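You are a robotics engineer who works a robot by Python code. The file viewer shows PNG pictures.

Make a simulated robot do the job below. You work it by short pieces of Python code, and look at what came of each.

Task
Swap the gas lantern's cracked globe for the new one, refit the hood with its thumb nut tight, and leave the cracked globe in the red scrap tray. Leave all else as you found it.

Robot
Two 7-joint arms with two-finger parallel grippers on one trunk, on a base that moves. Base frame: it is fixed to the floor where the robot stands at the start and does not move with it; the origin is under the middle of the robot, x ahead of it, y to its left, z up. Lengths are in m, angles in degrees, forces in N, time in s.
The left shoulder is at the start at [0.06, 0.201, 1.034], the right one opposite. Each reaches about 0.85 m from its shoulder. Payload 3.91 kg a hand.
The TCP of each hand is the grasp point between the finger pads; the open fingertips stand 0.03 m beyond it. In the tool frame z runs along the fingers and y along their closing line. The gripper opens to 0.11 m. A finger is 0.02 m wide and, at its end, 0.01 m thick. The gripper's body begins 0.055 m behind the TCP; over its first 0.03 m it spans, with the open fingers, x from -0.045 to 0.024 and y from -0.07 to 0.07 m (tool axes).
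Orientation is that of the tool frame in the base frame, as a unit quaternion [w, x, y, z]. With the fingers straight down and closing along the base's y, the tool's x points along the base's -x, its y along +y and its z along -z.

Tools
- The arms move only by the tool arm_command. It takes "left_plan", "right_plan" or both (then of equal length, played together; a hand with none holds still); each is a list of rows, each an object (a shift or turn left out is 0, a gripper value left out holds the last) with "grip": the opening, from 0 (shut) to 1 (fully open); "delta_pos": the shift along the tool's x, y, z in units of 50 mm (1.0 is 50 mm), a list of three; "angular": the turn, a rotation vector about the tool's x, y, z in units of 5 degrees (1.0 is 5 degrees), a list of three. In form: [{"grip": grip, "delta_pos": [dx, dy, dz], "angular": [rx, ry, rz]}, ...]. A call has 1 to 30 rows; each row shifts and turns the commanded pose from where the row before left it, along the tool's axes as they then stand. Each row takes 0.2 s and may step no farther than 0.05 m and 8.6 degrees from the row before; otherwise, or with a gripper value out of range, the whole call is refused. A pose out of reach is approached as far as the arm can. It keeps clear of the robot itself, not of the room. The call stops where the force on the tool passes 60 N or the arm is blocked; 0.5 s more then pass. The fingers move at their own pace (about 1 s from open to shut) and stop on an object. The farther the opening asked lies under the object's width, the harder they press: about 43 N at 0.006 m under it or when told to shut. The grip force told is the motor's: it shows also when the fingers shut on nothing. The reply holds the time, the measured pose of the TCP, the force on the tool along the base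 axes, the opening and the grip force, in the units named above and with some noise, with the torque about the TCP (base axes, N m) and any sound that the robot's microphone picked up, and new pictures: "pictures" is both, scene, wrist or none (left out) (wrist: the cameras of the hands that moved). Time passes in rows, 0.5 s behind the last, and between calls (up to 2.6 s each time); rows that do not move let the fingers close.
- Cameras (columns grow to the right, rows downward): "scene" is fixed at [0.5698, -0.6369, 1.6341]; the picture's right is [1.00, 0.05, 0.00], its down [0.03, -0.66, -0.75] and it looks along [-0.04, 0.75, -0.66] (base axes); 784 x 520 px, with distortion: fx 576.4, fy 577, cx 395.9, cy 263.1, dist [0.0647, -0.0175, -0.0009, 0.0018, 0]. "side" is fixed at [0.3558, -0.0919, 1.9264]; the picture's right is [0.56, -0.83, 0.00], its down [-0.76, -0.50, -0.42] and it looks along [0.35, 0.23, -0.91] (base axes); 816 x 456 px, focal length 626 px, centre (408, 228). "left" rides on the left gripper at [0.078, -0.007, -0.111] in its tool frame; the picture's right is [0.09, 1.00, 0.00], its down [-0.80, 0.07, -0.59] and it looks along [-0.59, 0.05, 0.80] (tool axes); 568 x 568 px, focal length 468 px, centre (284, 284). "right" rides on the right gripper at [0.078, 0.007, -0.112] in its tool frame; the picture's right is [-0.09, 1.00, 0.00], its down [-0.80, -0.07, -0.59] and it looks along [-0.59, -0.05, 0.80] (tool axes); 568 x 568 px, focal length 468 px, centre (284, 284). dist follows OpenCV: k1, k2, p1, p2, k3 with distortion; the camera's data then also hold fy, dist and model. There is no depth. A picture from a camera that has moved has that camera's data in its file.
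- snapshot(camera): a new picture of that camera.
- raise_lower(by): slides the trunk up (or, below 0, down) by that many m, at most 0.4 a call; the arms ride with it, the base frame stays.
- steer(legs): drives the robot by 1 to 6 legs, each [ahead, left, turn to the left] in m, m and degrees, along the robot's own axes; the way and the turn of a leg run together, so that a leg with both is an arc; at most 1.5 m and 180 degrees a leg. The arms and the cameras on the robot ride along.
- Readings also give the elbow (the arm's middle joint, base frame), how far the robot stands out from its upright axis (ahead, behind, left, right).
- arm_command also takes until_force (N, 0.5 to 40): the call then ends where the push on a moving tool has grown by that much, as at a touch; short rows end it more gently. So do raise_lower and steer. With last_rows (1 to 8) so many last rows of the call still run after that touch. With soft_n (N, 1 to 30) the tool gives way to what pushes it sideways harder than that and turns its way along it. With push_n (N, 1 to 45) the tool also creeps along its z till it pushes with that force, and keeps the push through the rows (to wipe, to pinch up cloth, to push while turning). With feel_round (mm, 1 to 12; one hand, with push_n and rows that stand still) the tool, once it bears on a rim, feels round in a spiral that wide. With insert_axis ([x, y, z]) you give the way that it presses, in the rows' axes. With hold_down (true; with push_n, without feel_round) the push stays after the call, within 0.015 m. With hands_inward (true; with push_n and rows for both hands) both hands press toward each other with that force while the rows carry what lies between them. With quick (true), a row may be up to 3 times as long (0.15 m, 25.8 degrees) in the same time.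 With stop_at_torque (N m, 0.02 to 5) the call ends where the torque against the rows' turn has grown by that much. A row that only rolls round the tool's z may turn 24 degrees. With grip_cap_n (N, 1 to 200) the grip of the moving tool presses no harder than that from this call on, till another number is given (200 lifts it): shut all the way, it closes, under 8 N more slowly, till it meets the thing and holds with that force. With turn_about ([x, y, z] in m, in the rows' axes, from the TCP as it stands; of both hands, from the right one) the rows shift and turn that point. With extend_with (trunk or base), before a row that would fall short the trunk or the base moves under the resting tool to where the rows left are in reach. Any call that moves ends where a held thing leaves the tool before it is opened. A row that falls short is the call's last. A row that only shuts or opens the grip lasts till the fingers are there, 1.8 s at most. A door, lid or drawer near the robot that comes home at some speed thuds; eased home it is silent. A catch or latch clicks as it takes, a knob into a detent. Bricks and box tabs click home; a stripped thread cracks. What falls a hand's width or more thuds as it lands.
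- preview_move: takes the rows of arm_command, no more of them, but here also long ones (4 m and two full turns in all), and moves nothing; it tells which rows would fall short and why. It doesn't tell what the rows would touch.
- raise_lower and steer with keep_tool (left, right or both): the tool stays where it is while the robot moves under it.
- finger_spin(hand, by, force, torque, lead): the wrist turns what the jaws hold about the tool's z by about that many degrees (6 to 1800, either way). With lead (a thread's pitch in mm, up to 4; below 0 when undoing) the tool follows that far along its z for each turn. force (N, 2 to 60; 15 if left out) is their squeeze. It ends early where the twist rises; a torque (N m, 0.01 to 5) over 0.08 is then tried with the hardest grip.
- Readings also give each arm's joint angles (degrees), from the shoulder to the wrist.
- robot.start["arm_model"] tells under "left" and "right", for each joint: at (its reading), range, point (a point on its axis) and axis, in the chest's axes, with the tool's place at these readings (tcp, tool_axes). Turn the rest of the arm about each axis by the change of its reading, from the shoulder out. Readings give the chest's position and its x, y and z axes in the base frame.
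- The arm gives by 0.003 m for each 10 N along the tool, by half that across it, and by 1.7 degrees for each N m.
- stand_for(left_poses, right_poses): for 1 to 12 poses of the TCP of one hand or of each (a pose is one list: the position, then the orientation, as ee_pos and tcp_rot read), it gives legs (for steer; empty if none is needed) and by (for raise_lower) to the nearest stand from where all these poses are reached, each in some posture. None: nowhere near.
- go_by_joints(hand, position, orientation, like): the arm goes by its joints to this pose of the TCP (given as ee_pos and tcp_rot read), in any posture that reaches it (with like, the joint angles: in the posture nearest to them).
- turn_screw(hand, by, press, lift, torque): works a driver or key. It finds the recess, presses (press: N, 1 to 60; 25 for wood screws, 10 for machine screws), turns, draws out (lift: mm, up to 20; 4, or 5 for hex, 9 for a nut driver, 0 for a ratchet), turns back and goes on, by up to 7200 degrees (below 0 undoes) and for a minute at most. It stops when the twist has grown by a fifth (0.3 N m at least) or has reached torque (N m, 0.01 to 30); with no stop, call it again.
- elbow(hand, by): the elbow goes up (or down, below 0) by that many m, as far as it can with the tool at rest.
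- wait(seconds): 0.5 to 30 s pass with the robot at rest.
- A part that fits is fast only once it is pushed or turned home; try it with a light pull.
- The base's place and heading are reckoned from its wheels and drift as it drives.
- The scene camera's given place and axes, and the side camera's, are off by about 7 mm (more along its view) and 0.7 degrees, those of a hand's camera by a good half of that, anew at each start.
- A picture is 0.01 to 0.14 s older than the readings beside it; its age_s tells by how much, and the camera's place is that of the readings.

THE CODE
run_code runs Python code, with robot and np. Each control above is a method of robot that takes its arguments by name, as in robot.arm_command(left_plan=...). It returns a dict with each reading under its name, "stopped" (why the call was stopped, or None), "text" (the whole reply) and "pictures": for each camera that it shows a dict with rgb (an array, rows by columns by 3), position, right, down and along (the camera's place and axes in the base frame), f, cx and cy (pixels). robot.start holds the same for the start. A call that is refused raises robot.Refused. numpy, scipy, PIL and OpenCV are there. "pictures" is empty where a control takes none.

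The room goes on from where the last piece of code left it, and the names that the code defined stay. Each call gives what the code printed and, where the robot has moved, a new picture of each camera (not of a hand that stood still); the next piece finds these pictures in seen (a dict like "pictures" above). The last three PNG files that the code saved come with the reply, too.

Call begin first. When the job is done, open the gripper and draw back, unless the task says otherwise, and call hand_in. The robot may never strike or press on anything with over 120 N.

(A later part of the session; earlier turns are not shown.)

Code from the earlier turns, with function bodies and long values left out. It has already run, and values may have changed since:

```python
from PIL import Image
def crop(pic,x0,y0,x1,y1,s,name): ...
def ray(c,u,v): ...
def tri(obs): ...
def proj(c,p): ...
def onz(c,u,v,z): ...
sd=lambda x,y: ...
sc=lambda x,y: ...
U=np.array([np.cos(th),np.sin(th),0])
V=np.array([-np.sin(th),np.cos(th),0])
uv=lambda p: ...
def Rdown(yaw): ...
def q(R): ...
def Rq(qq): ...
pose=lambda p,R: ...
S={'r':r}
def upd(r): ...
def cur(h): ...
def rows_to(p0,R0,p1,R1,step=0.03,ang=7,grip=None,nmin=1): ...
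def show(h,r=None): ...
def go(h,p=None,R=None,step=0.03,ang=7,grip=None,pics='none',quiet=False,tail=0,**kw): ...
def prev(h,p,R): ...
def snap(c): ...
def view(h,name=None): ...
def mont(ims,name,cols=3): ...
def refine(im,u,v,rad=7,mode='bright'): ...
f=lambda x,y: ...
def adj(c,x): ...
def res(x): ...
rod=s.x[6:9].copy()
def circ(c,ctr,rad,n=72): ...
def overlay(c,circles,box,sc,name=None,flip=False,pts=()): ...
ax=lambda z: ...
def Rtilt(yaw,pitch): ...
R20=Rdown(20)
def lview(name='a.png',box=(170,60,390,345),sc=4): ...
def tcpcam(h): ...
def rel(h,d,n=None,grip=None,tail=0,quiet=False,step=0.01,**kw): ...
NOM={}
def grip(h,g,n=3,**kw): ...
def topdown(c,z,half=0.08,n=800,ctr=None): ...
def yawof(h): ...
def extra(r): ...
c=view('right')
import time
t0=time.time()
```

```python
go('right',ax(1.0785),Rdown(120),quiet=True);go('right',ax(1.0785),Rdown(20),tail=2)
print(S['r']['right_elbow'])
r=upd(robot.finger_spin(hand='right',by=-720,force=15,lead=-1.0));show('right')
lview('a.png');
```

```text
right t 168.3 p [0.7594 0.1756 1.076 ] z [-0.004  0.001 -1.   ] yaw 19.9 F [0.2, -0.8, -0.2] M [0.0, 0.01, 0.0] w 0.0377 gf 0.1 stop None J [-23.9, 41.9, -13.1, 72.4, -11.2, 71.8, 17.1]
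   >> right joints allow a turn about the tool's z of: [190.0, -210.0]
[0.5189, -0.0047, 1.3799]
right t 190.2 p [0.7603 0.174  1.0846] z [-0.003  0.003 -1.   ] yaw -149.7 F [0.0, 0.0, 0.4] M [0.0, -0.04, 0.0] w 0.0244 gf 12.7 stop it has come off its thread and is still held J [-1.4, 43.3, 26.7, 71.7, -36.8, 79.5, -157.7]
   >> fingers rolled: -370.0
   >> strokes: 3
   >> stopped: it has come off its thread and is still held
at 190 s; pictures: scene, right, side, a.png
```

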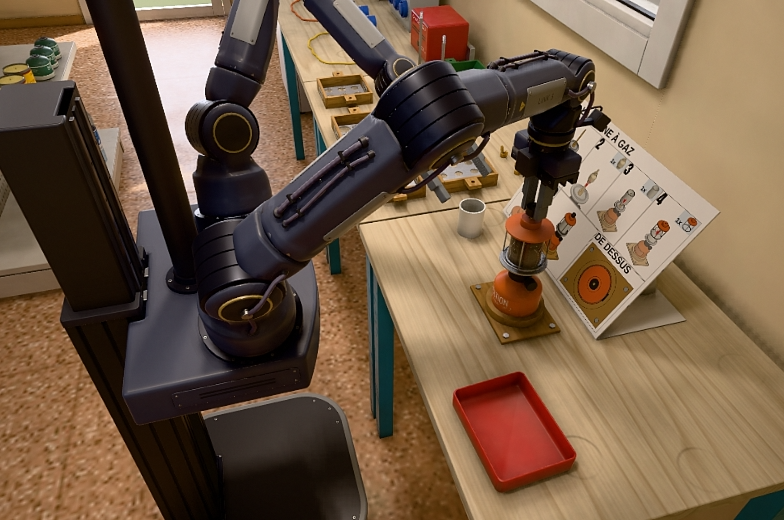

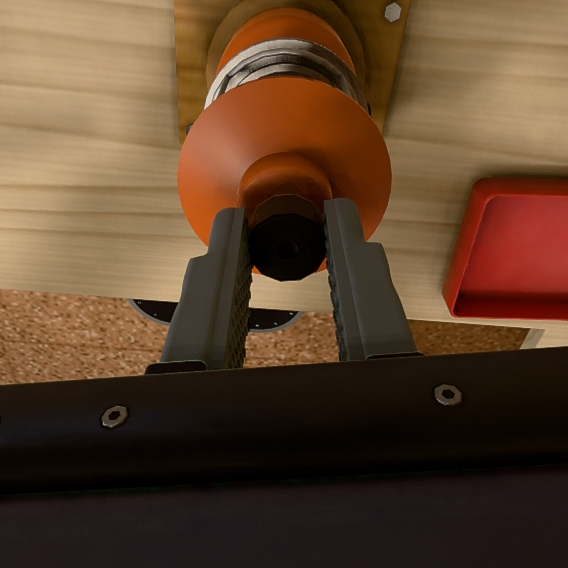

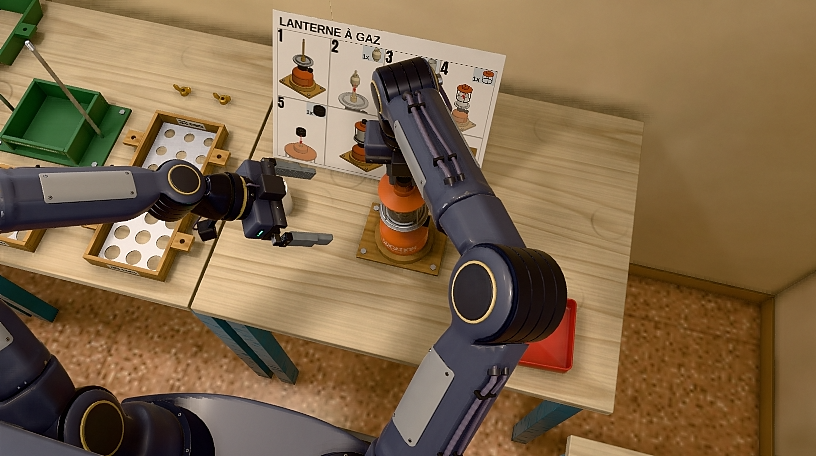

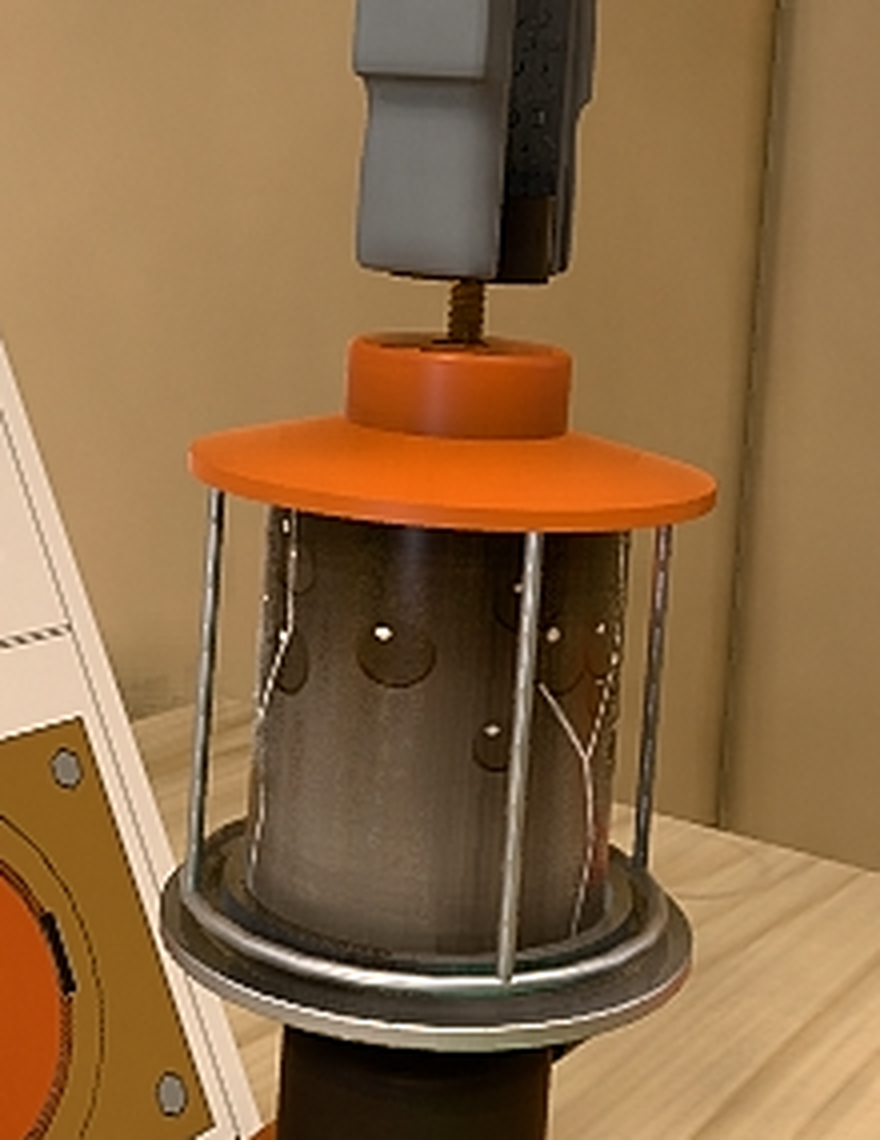

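```python
rel('right',[0,0,0.018],step=0.003,tail=1)
lview('a.png',box=(200,200,350,345),sc=6);
go('right',ax(1.13),Rdown(120),quiet=True);go('right',ax(1.13),Rdown(20),tail=2)
view('right','b.png');
```

```text
right t 191.7 p [0.7595 0.1756 1.1023] z [-0.003  0.003 -1.   ] yaw -149.7 F [0.1, 0.0, -1.4] M [-0.02, -0.02, 0.02] w 0.024 gf 41.4 stop None J [-2.1, 42.5, 27.0, 69.8, -36.2, 82.1, -158.3]
   >> right joints allow a turn about the tool's z of: [360.0, -20.0]
right t 198.3 p [0.7609 0.1754 1.1304] z [-0.     0.002 -1.   ] yaw 20.0 F [0.3, 0.0, 1.0] M [-0.03, 0.04, 0.02] w 0.024 gf 40.8 stop None J [-23.7, 39.3, -9.8, 66.4, -13.2, 80.3, 18.1]
   >> right joints allow a turn about the tool's z of: [190.0, -210.0]
at 198 s; pictures: scene, right, side, a.png, b.png
```

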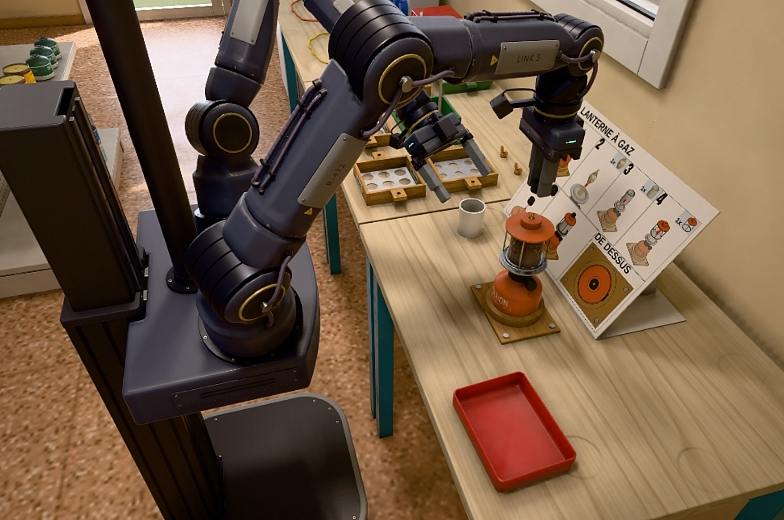

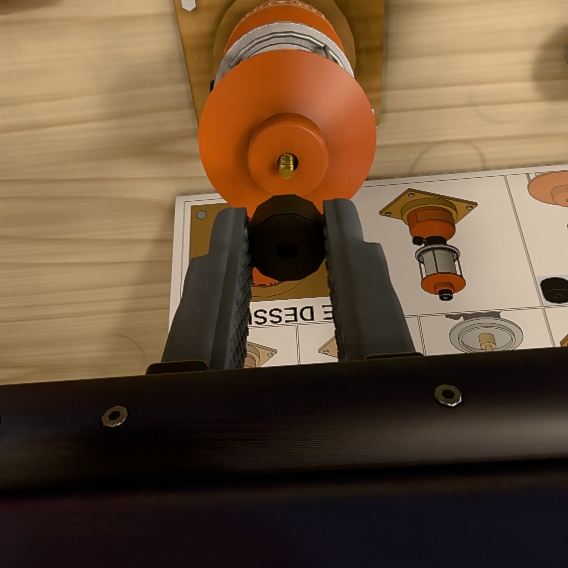

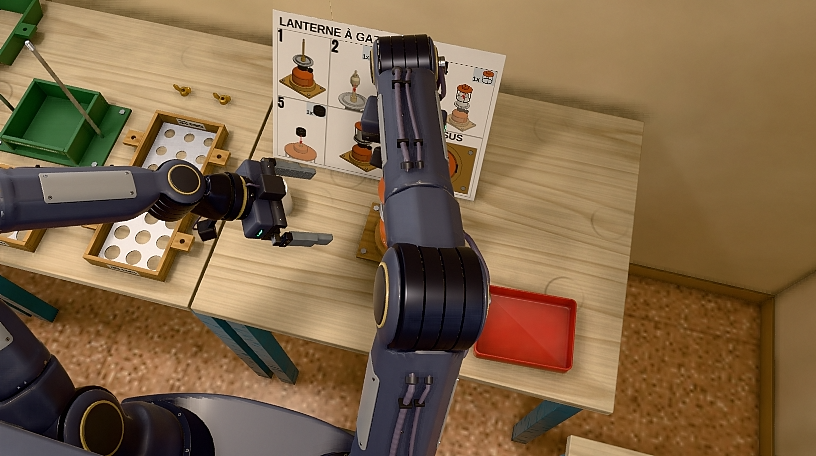

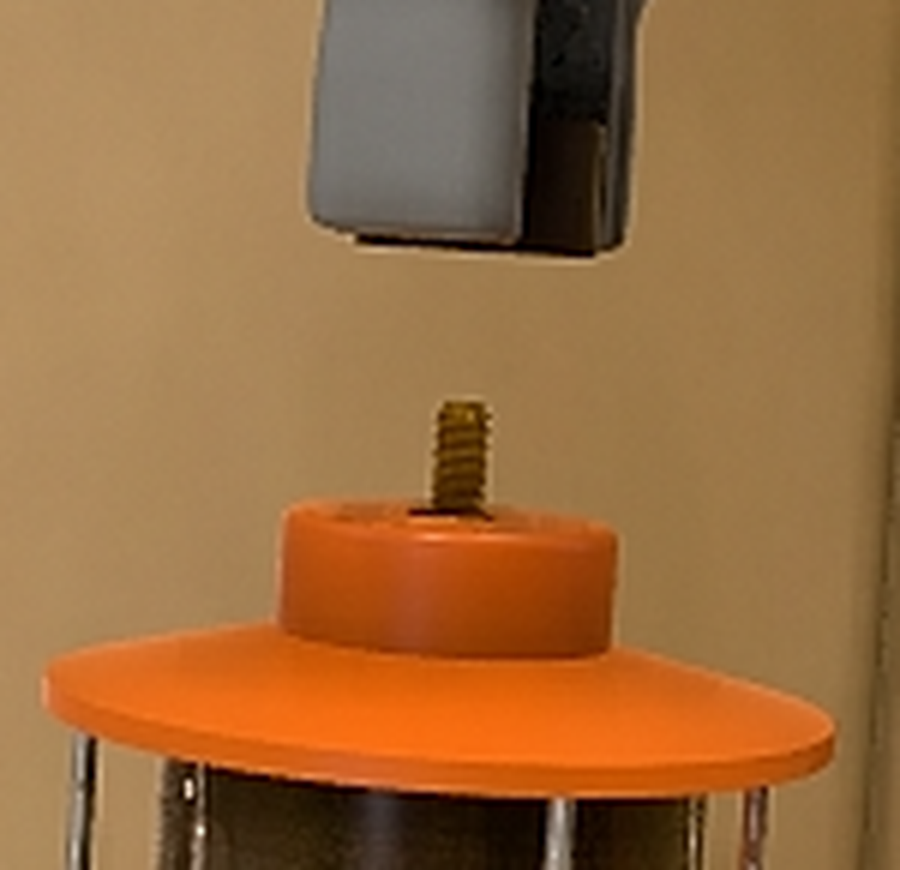

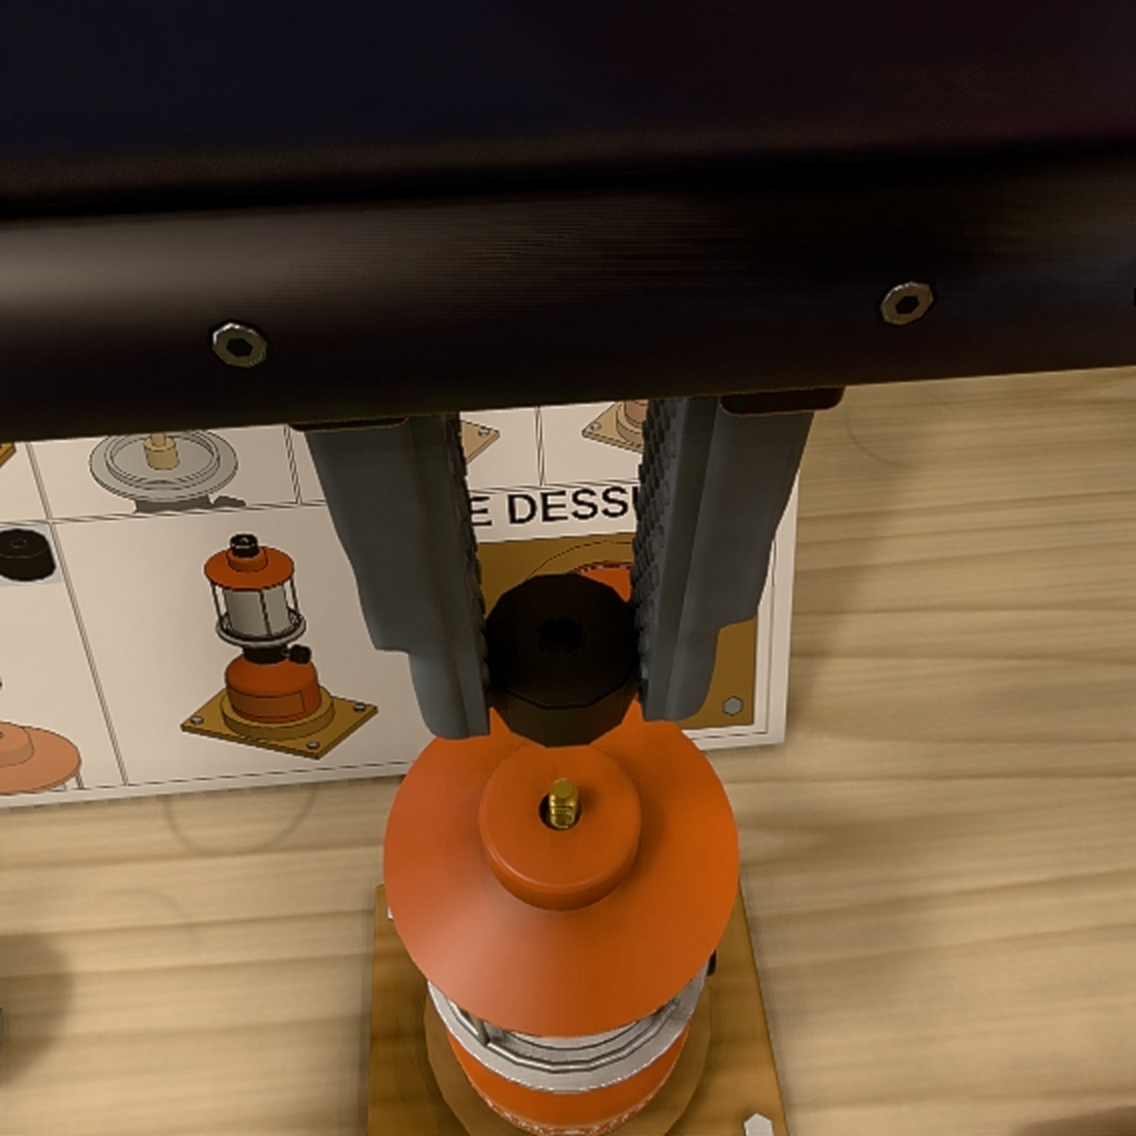

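```python
W=lambda u,v,z:u*U+v*V+np.array([0,0,z])
print(uv(rod))
nutspot=W(0.625,-0.15,0)
go('right',nutspot+[0,0,1.13],R20,quiet=True)
go('right',nutspot+[0,0,0.875],R20,tail=2)
view('right','a.png');
```

```text
[ 0.7742 -0.0899  1.0543]
right t 202.5 p [0.6401 0.0676 0.8761] z [ 0.002  0.002 -1.   ] yaw 20.0 F [-0.3, 0.3, -0.6] M [0.03, -0.01, 0.03] w 0.0241 gf 40.5 stop None J [-15.6, 43.3, -16.0, 116.5, -22.7, 24.1, 24.0]
   >> right joints allow a turn about the tool's z of: [220.0, -230.0]
at 203 s; pictures: scene, right, side, a.png
```

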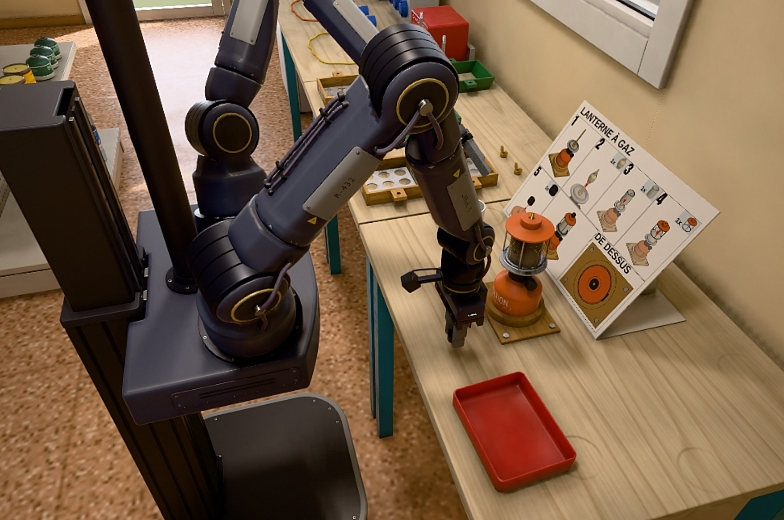

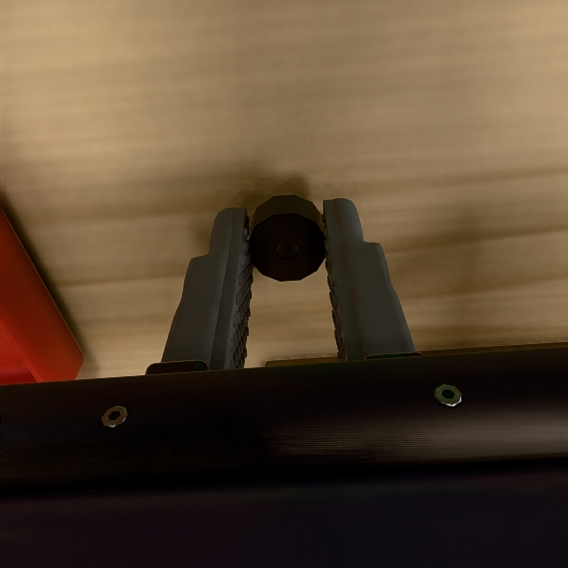

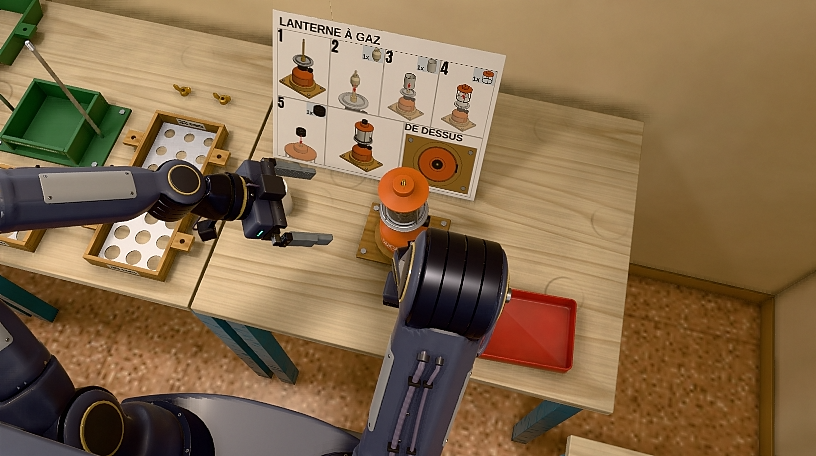

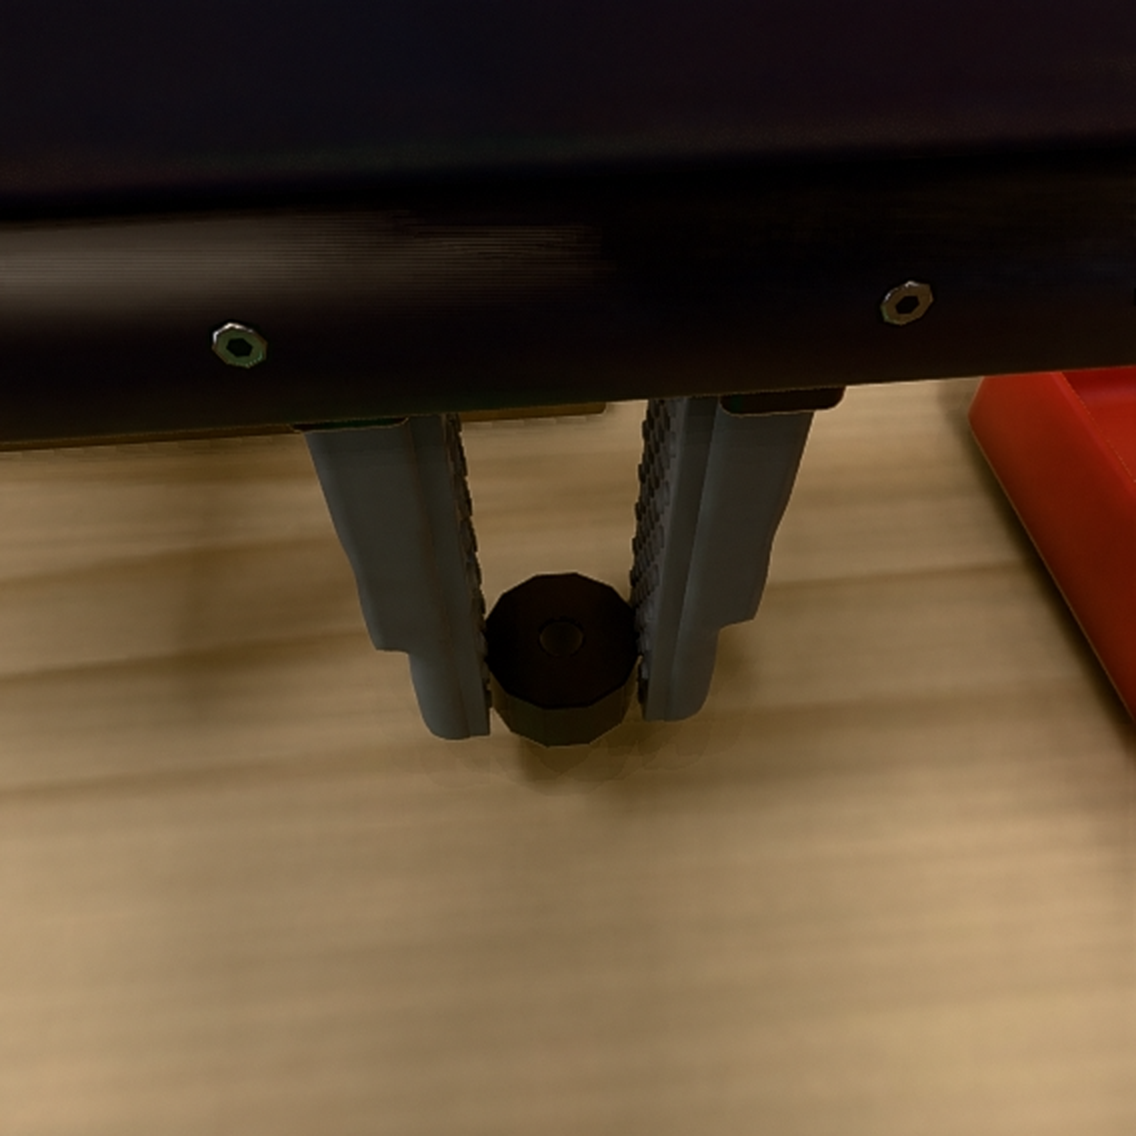

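```python
NOM['right']=R20
r=rel('right',[0,0,-0.045],step=0.0015,until_force=2.5)
if r['stopped']:
    nutpose=cur('right');nut_tab_view=view('right')
    grip('right',0.45,n=2)
    nut_tab_open=view('right','a.png')
    rel('right',[0,0,0.05],step=0.01)
```

```text
right t 206.7 p [0.6397 0.0693 0.8505] z [ 0.002  0.002 -1.   ] yaw 20.0 F [0.1, 0.7, 2.8] M [0.05, 0.05, 0.0] w 0.0241 gf 41.0 stop stopped in row 19 (right hand): the force on the tool changed by as much as was asked; the commanded pose now lies on the row's line, as far along as the tool got J [-15.1, 47.8, -16.6, 115.8, -22.9, 20.2, 24.6]
   >> right joints allow a turn about the tool's z of: [230.0, -230.0]
   >> stopped in row 19 (right hand): the force on the tool changed by as much as was asked; the commanded pose now lies on the row's line, as far along as the tool got
right t 207.9 p [0.6401 0.0693 0.8507] z [-0.     0.002 -1.   ] yaw 20.0 F [-0.2, 0.4, -0.3] M [0.0, 0.0, -0.02] w 0.0499 gf 0.1 stop None J [-15.0, 47.8, -16.5, 115.7, -22.9, 20.4, 24.5]
   >> right joints allow a turn about the tool's z of: [230.0, -230.0]
right t 209.3 p [0.6404 0.0689 0.9006] z [ 0.002  0.002 -1.   ] yaw 20.0 F [0.5, -0.5, 0.2] M [-0.02, 0.01, 0.01] w 0.0499 gf 0.0 stop None J [-16.9, 39.3, -15.5, 116.7, -21.9, 28.3, 23.4]
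   >> right joints allow a turn about the tool's z of: [220.0, -230.0]
at 209 s; pictures: scene, right, side, a.png
```

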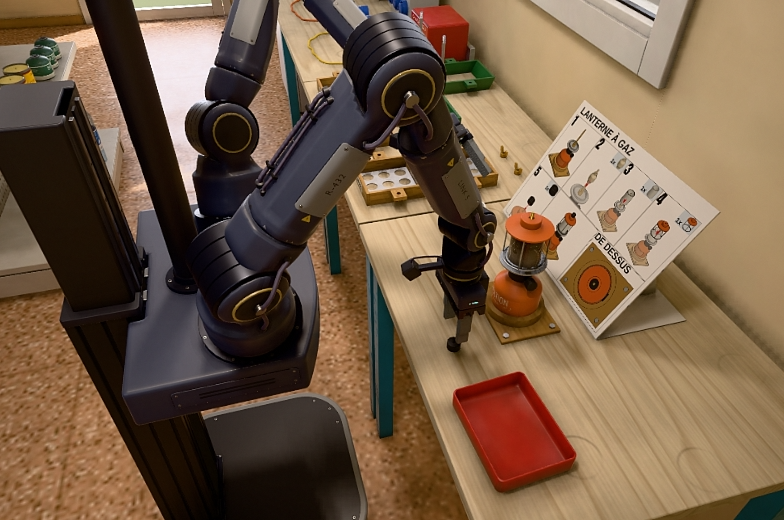

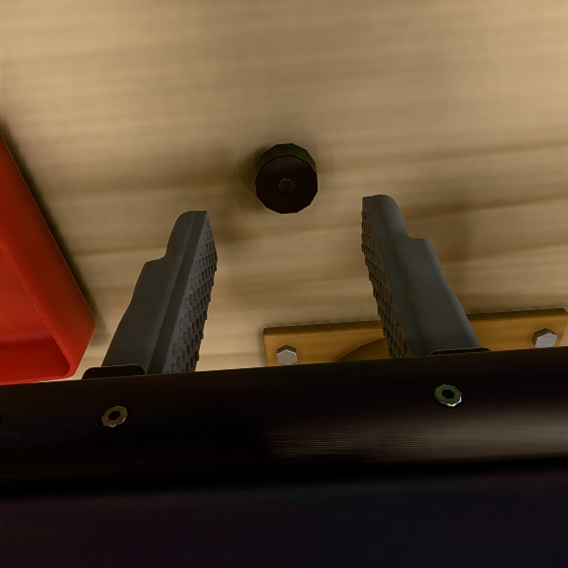

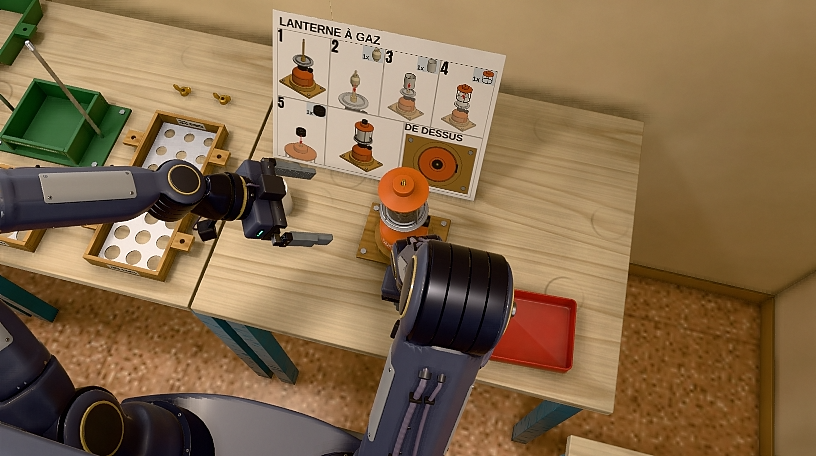

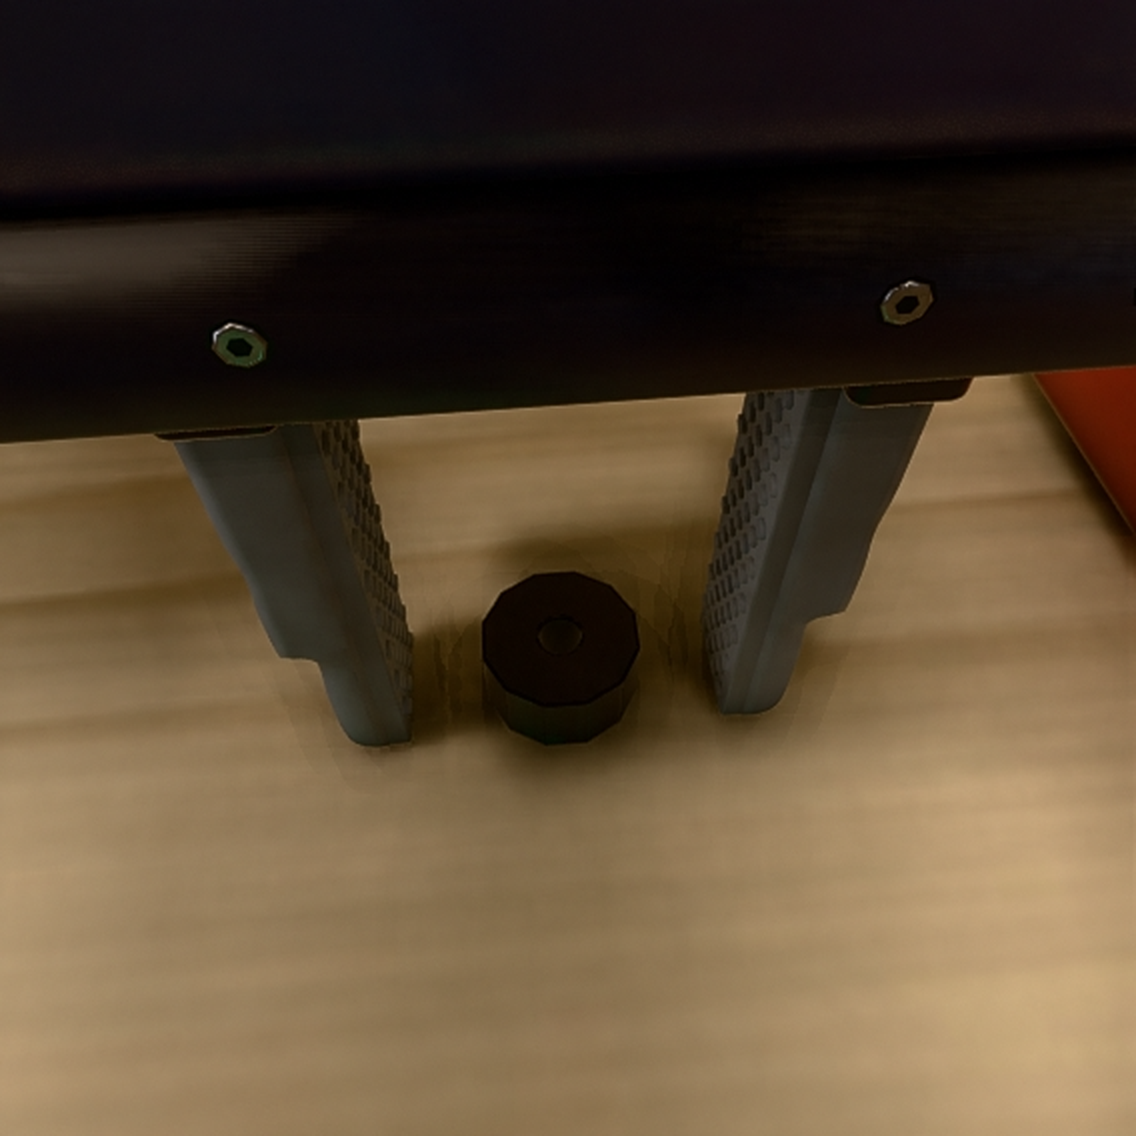

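```python
go('right',nutspot+[0,0,1.12],R20,grip=0.5,quiet=True)
go('right',ax(1.12),R20,quiet=True)
go('right',ax(1.09),R20,step=0.01,tail=1)
go('right',ax(1.0615),R20,step=0.003,until_force=4,tail=2)
lview('a.png');view('right','b.png');
```

```text
right t 214.4 p [0.7578 0.174  1.0901] z [-0.001 -0.008 -1.   ] yaw 19.6 F [-0.5, -0.2, 0.5] M [0.02, 0.02, 0.03] w 0.0546 gf 0.1 stop None J [-22.4, 41.1, -9.6, 71.1, -14.0, 74.2, 19.1]
   >> right joints allow a turn about the tool's z of: [190.0, -210.0]
right t 217.0 p [0.7639 0.1756 1.0595] z [ 0.  0. -1.] yaw 20.0 F [0.0, -0.4, -0.2] M [0.01, -0.02, -0.02] w 0.0546 gf 0.0 stop None J [-21.0, 43.0, -9.5, 73.1, -13.8, 69.7, 18.5]
   >> right joints allow a turn about the tool's z of: [190.0, -210.0]
at 217 s; pictures: scene, right, side, a.png, b.png
```

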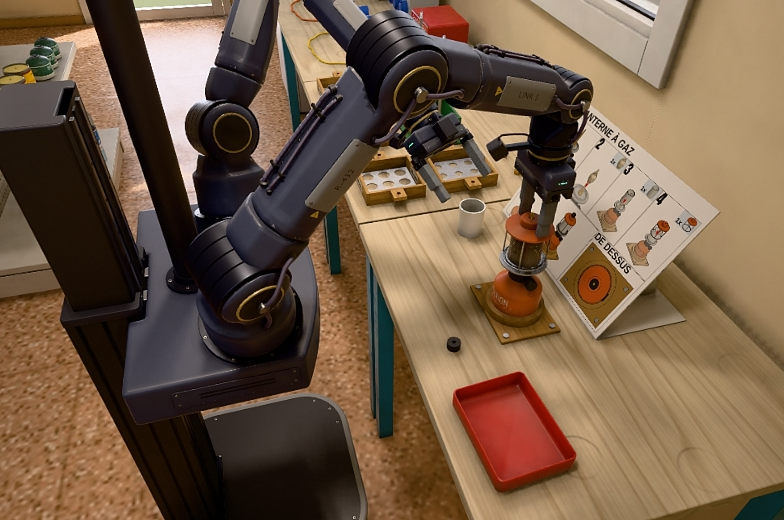

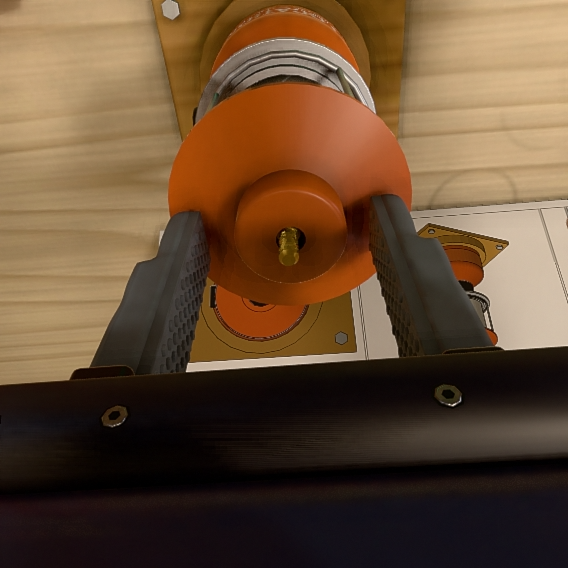

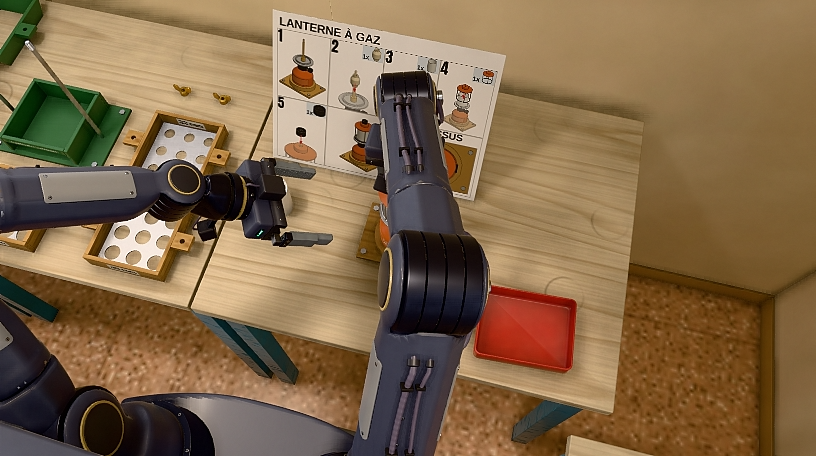

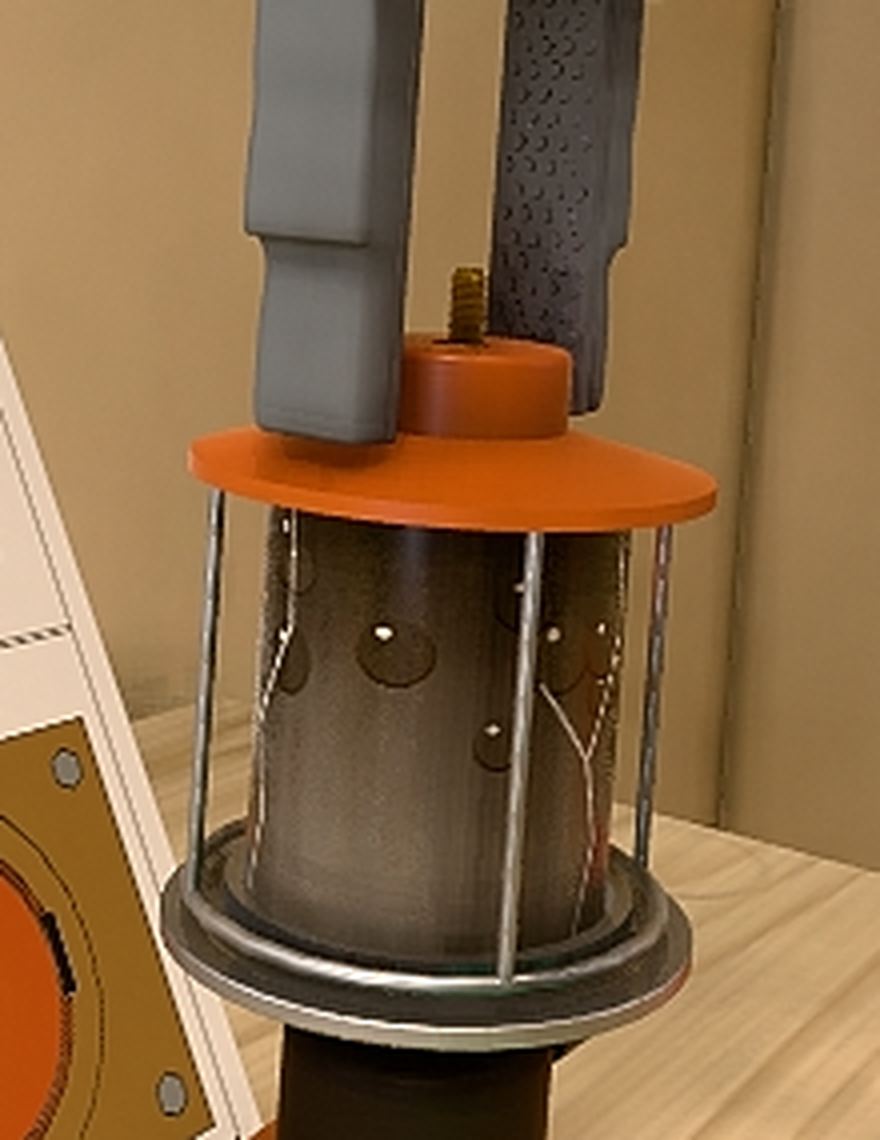

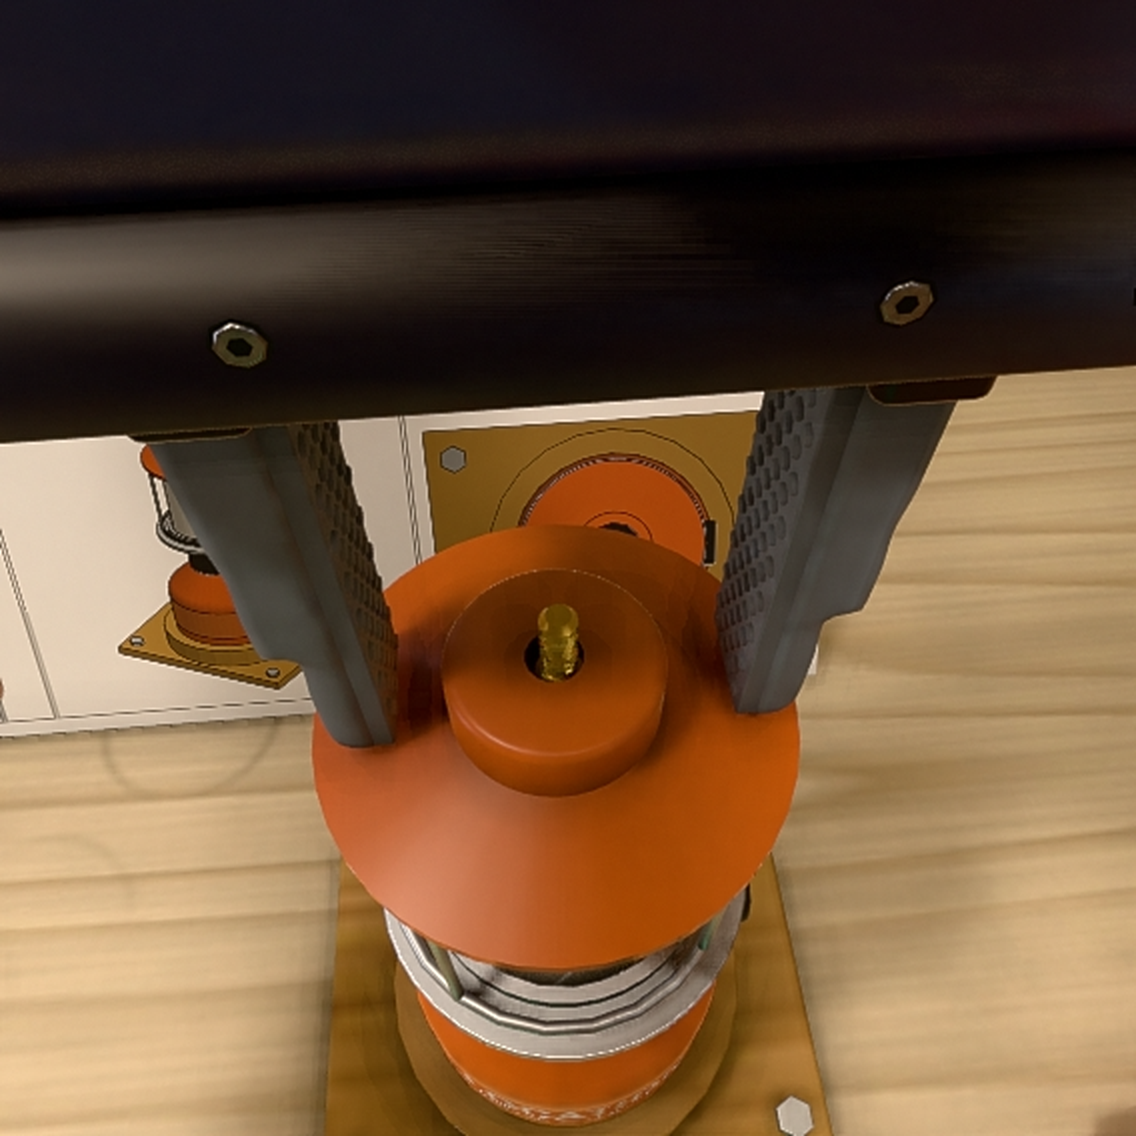

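```python
def fine(h,p,R,tol=0.0007,it=4,**kw):
    for i in range(it):
        upd(robot.wait(seconds=0.6));p0,R0=cur(h)
        e=np.array(p)-p0;a=np.degrees((R0.inv()*R).magnitude())
        if np.abs(e).max()<tol and a<0.45:break
        r=go(h,p0+0.85*e,R if a>=0.3 else R0,quiet=True,tail=1,**kw)
        if r['stopped']:break
    show(h)
fine('right',ax(1.0615)+0.0005*U,R20)
print(tcpcam('right'))
lview('a.png');c=view('right');Image.fromarray(topdown(c,1.0425,0.03,700)).save('b.png')
```

```text
right t 221.6 p [0.7603 0.1748 1.0624] z [-0.     0.002 -1.   ] yaw 20.0 F [0.2, 0.3, -0.2] M [-0.03, -0.01, -0.03] w 0.0546 gf 0.1 stop None J [-21.3, 42.5, -9.5, 73.8, -13.9, 69.6, 18.7]
   >> right joints allow a turn about the tool's z of: [190.0, -210.0]
[0.7594 0.1752 1.0608]
at 222 s; pictures: scene, side, a.png, b.png
```

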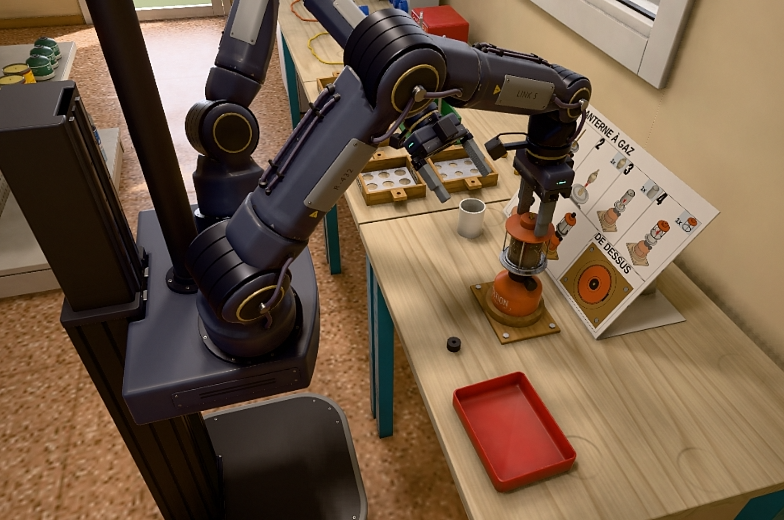

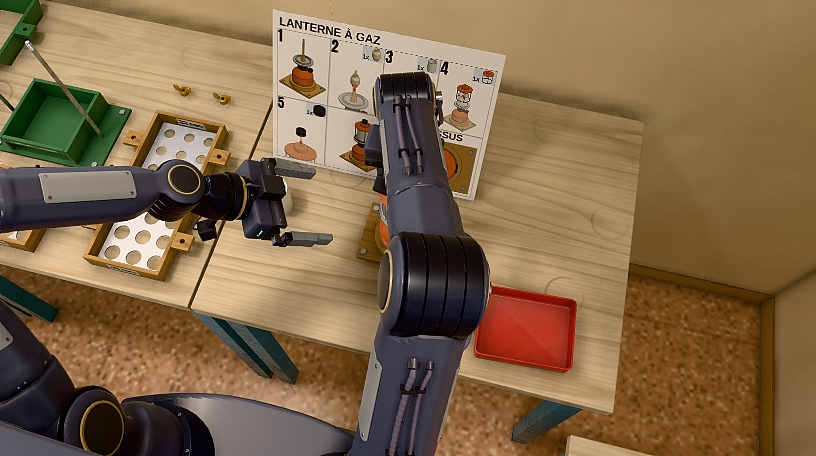

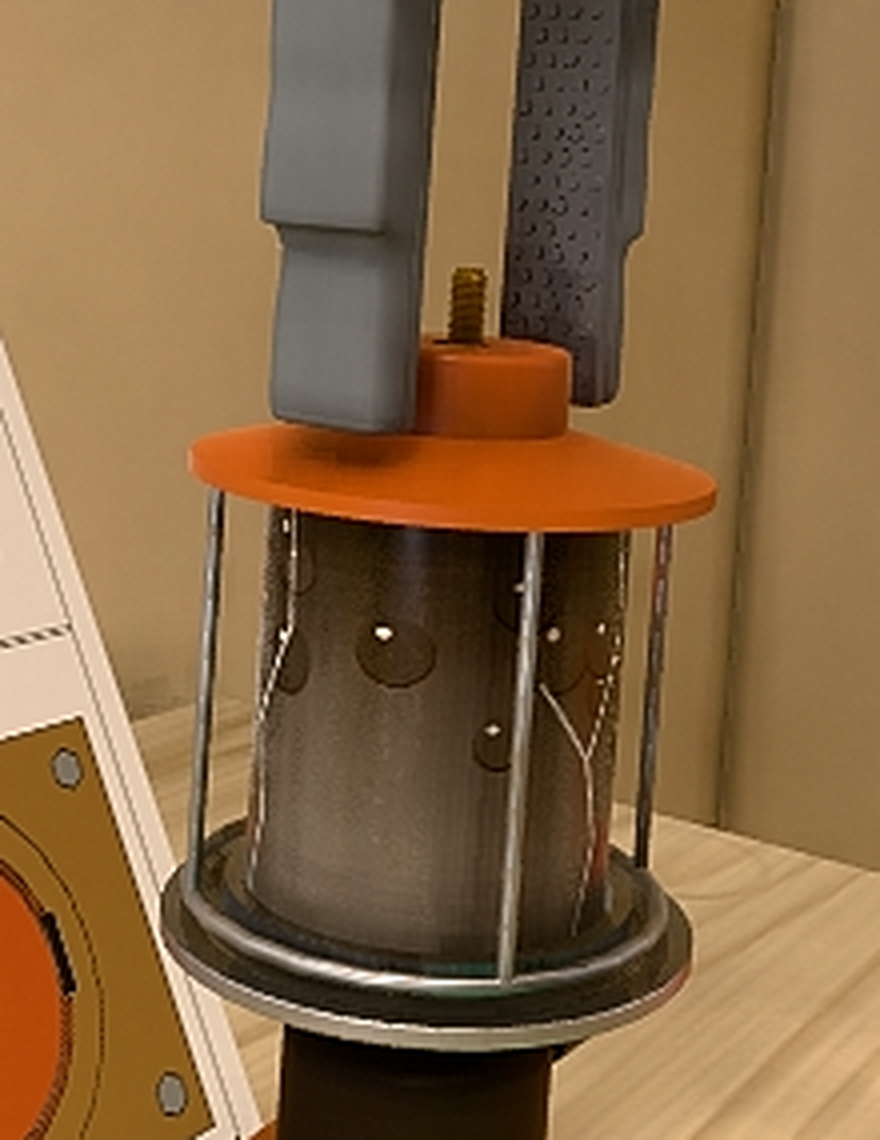

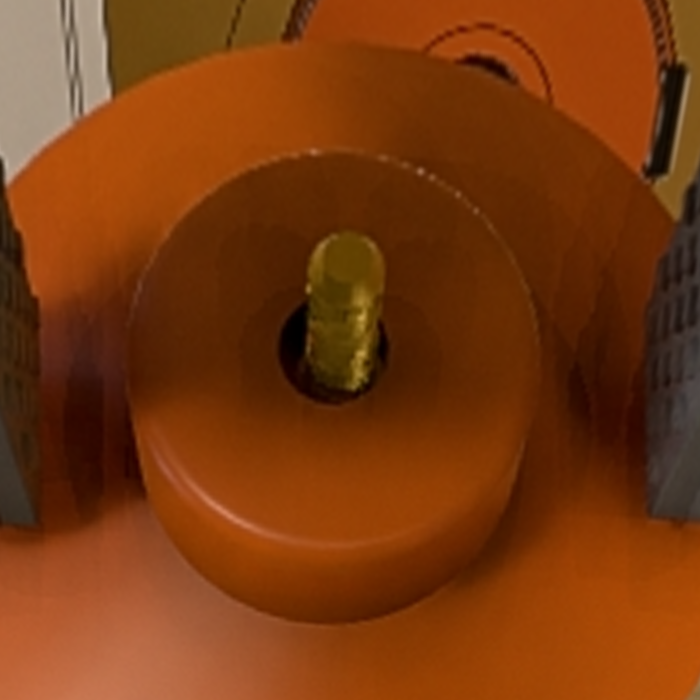

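```python
grip('right',0.36,n=1,grip_cap_n=8)
grip('right',0,n=3,grip_cap_n=8)
grip('right',0,n=3,grip_cap_n=35)
hood_ref_right=view('right');hood_ref_left=view('left');hoodpose0=cur('right')
rel('right',[0,0,0.016],step=0.002,until_force=6,tail=2)
lview('a.png');c=view('right');Image.fromarray(topdown(c,1.0585,0.03,700)).save('b.png')
```

```text
right t 224.2 p [0.7601 0.1751 1.061 ] z [ 0.001  0.006 -1.   ] yaw 20.0 F [-0.5, 0.0, 0.8] M [0.01, 0.01, 0.0] w 0.0417 gf 0.1 stop None J [-21.2, 42.3, -9.4, 74.1, -13.8, 69.2, 18.6]
   >> right joints allow a turn about the tool's z of: [190.0, -210.0]
right t 225.8 p [0.7598 0.1759 1.0616] z [ 0.006  0.003 -1.   ] yaw 20.0 F [-0.2, 0.1, 1.6] M [0.01, -0.05, 0.0] w 0.0356 gf 11.0 stop None J [-21.4, 42.3, -9.5, 74.2, -14.0, 69.1, 18.8]
   >> right joints allow a turn about the tool's z of: [190.0, -210.0]
right t 226.7 p [0.7598 0.1758 1.0616] z [ 0.006  0.003 -1.   ] yaw 20.0 F [0.3, 1.0, 2.9] M [0.02, -0.04, 0.0] w 0.0351 gf 32.6 stop None J [-21.4, 42.2, -9.5, 74.2, -14.0, 69.0, 18.8]
   >> right joints allow a turn about the tool's z of: [190.0, -210.0]
right t 228.9 p [0.7597 0.1741 1.0767] z [ 0.005  0.005 -1.   ] yaw 20.1 F [-0.5, 0.8, -0.5] M [0.01, -0.02, 0.0] w 0.0351 gf 32.6 stop None J [-21.8, 41.2, -9.4, 73.1, -13.9, 71.3, 18.7]
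   >> right joints allow a turn about the tool's z of: [190.0, -210.0]
at 229 s; pictures: scene, right, side, a.png, b.png
```

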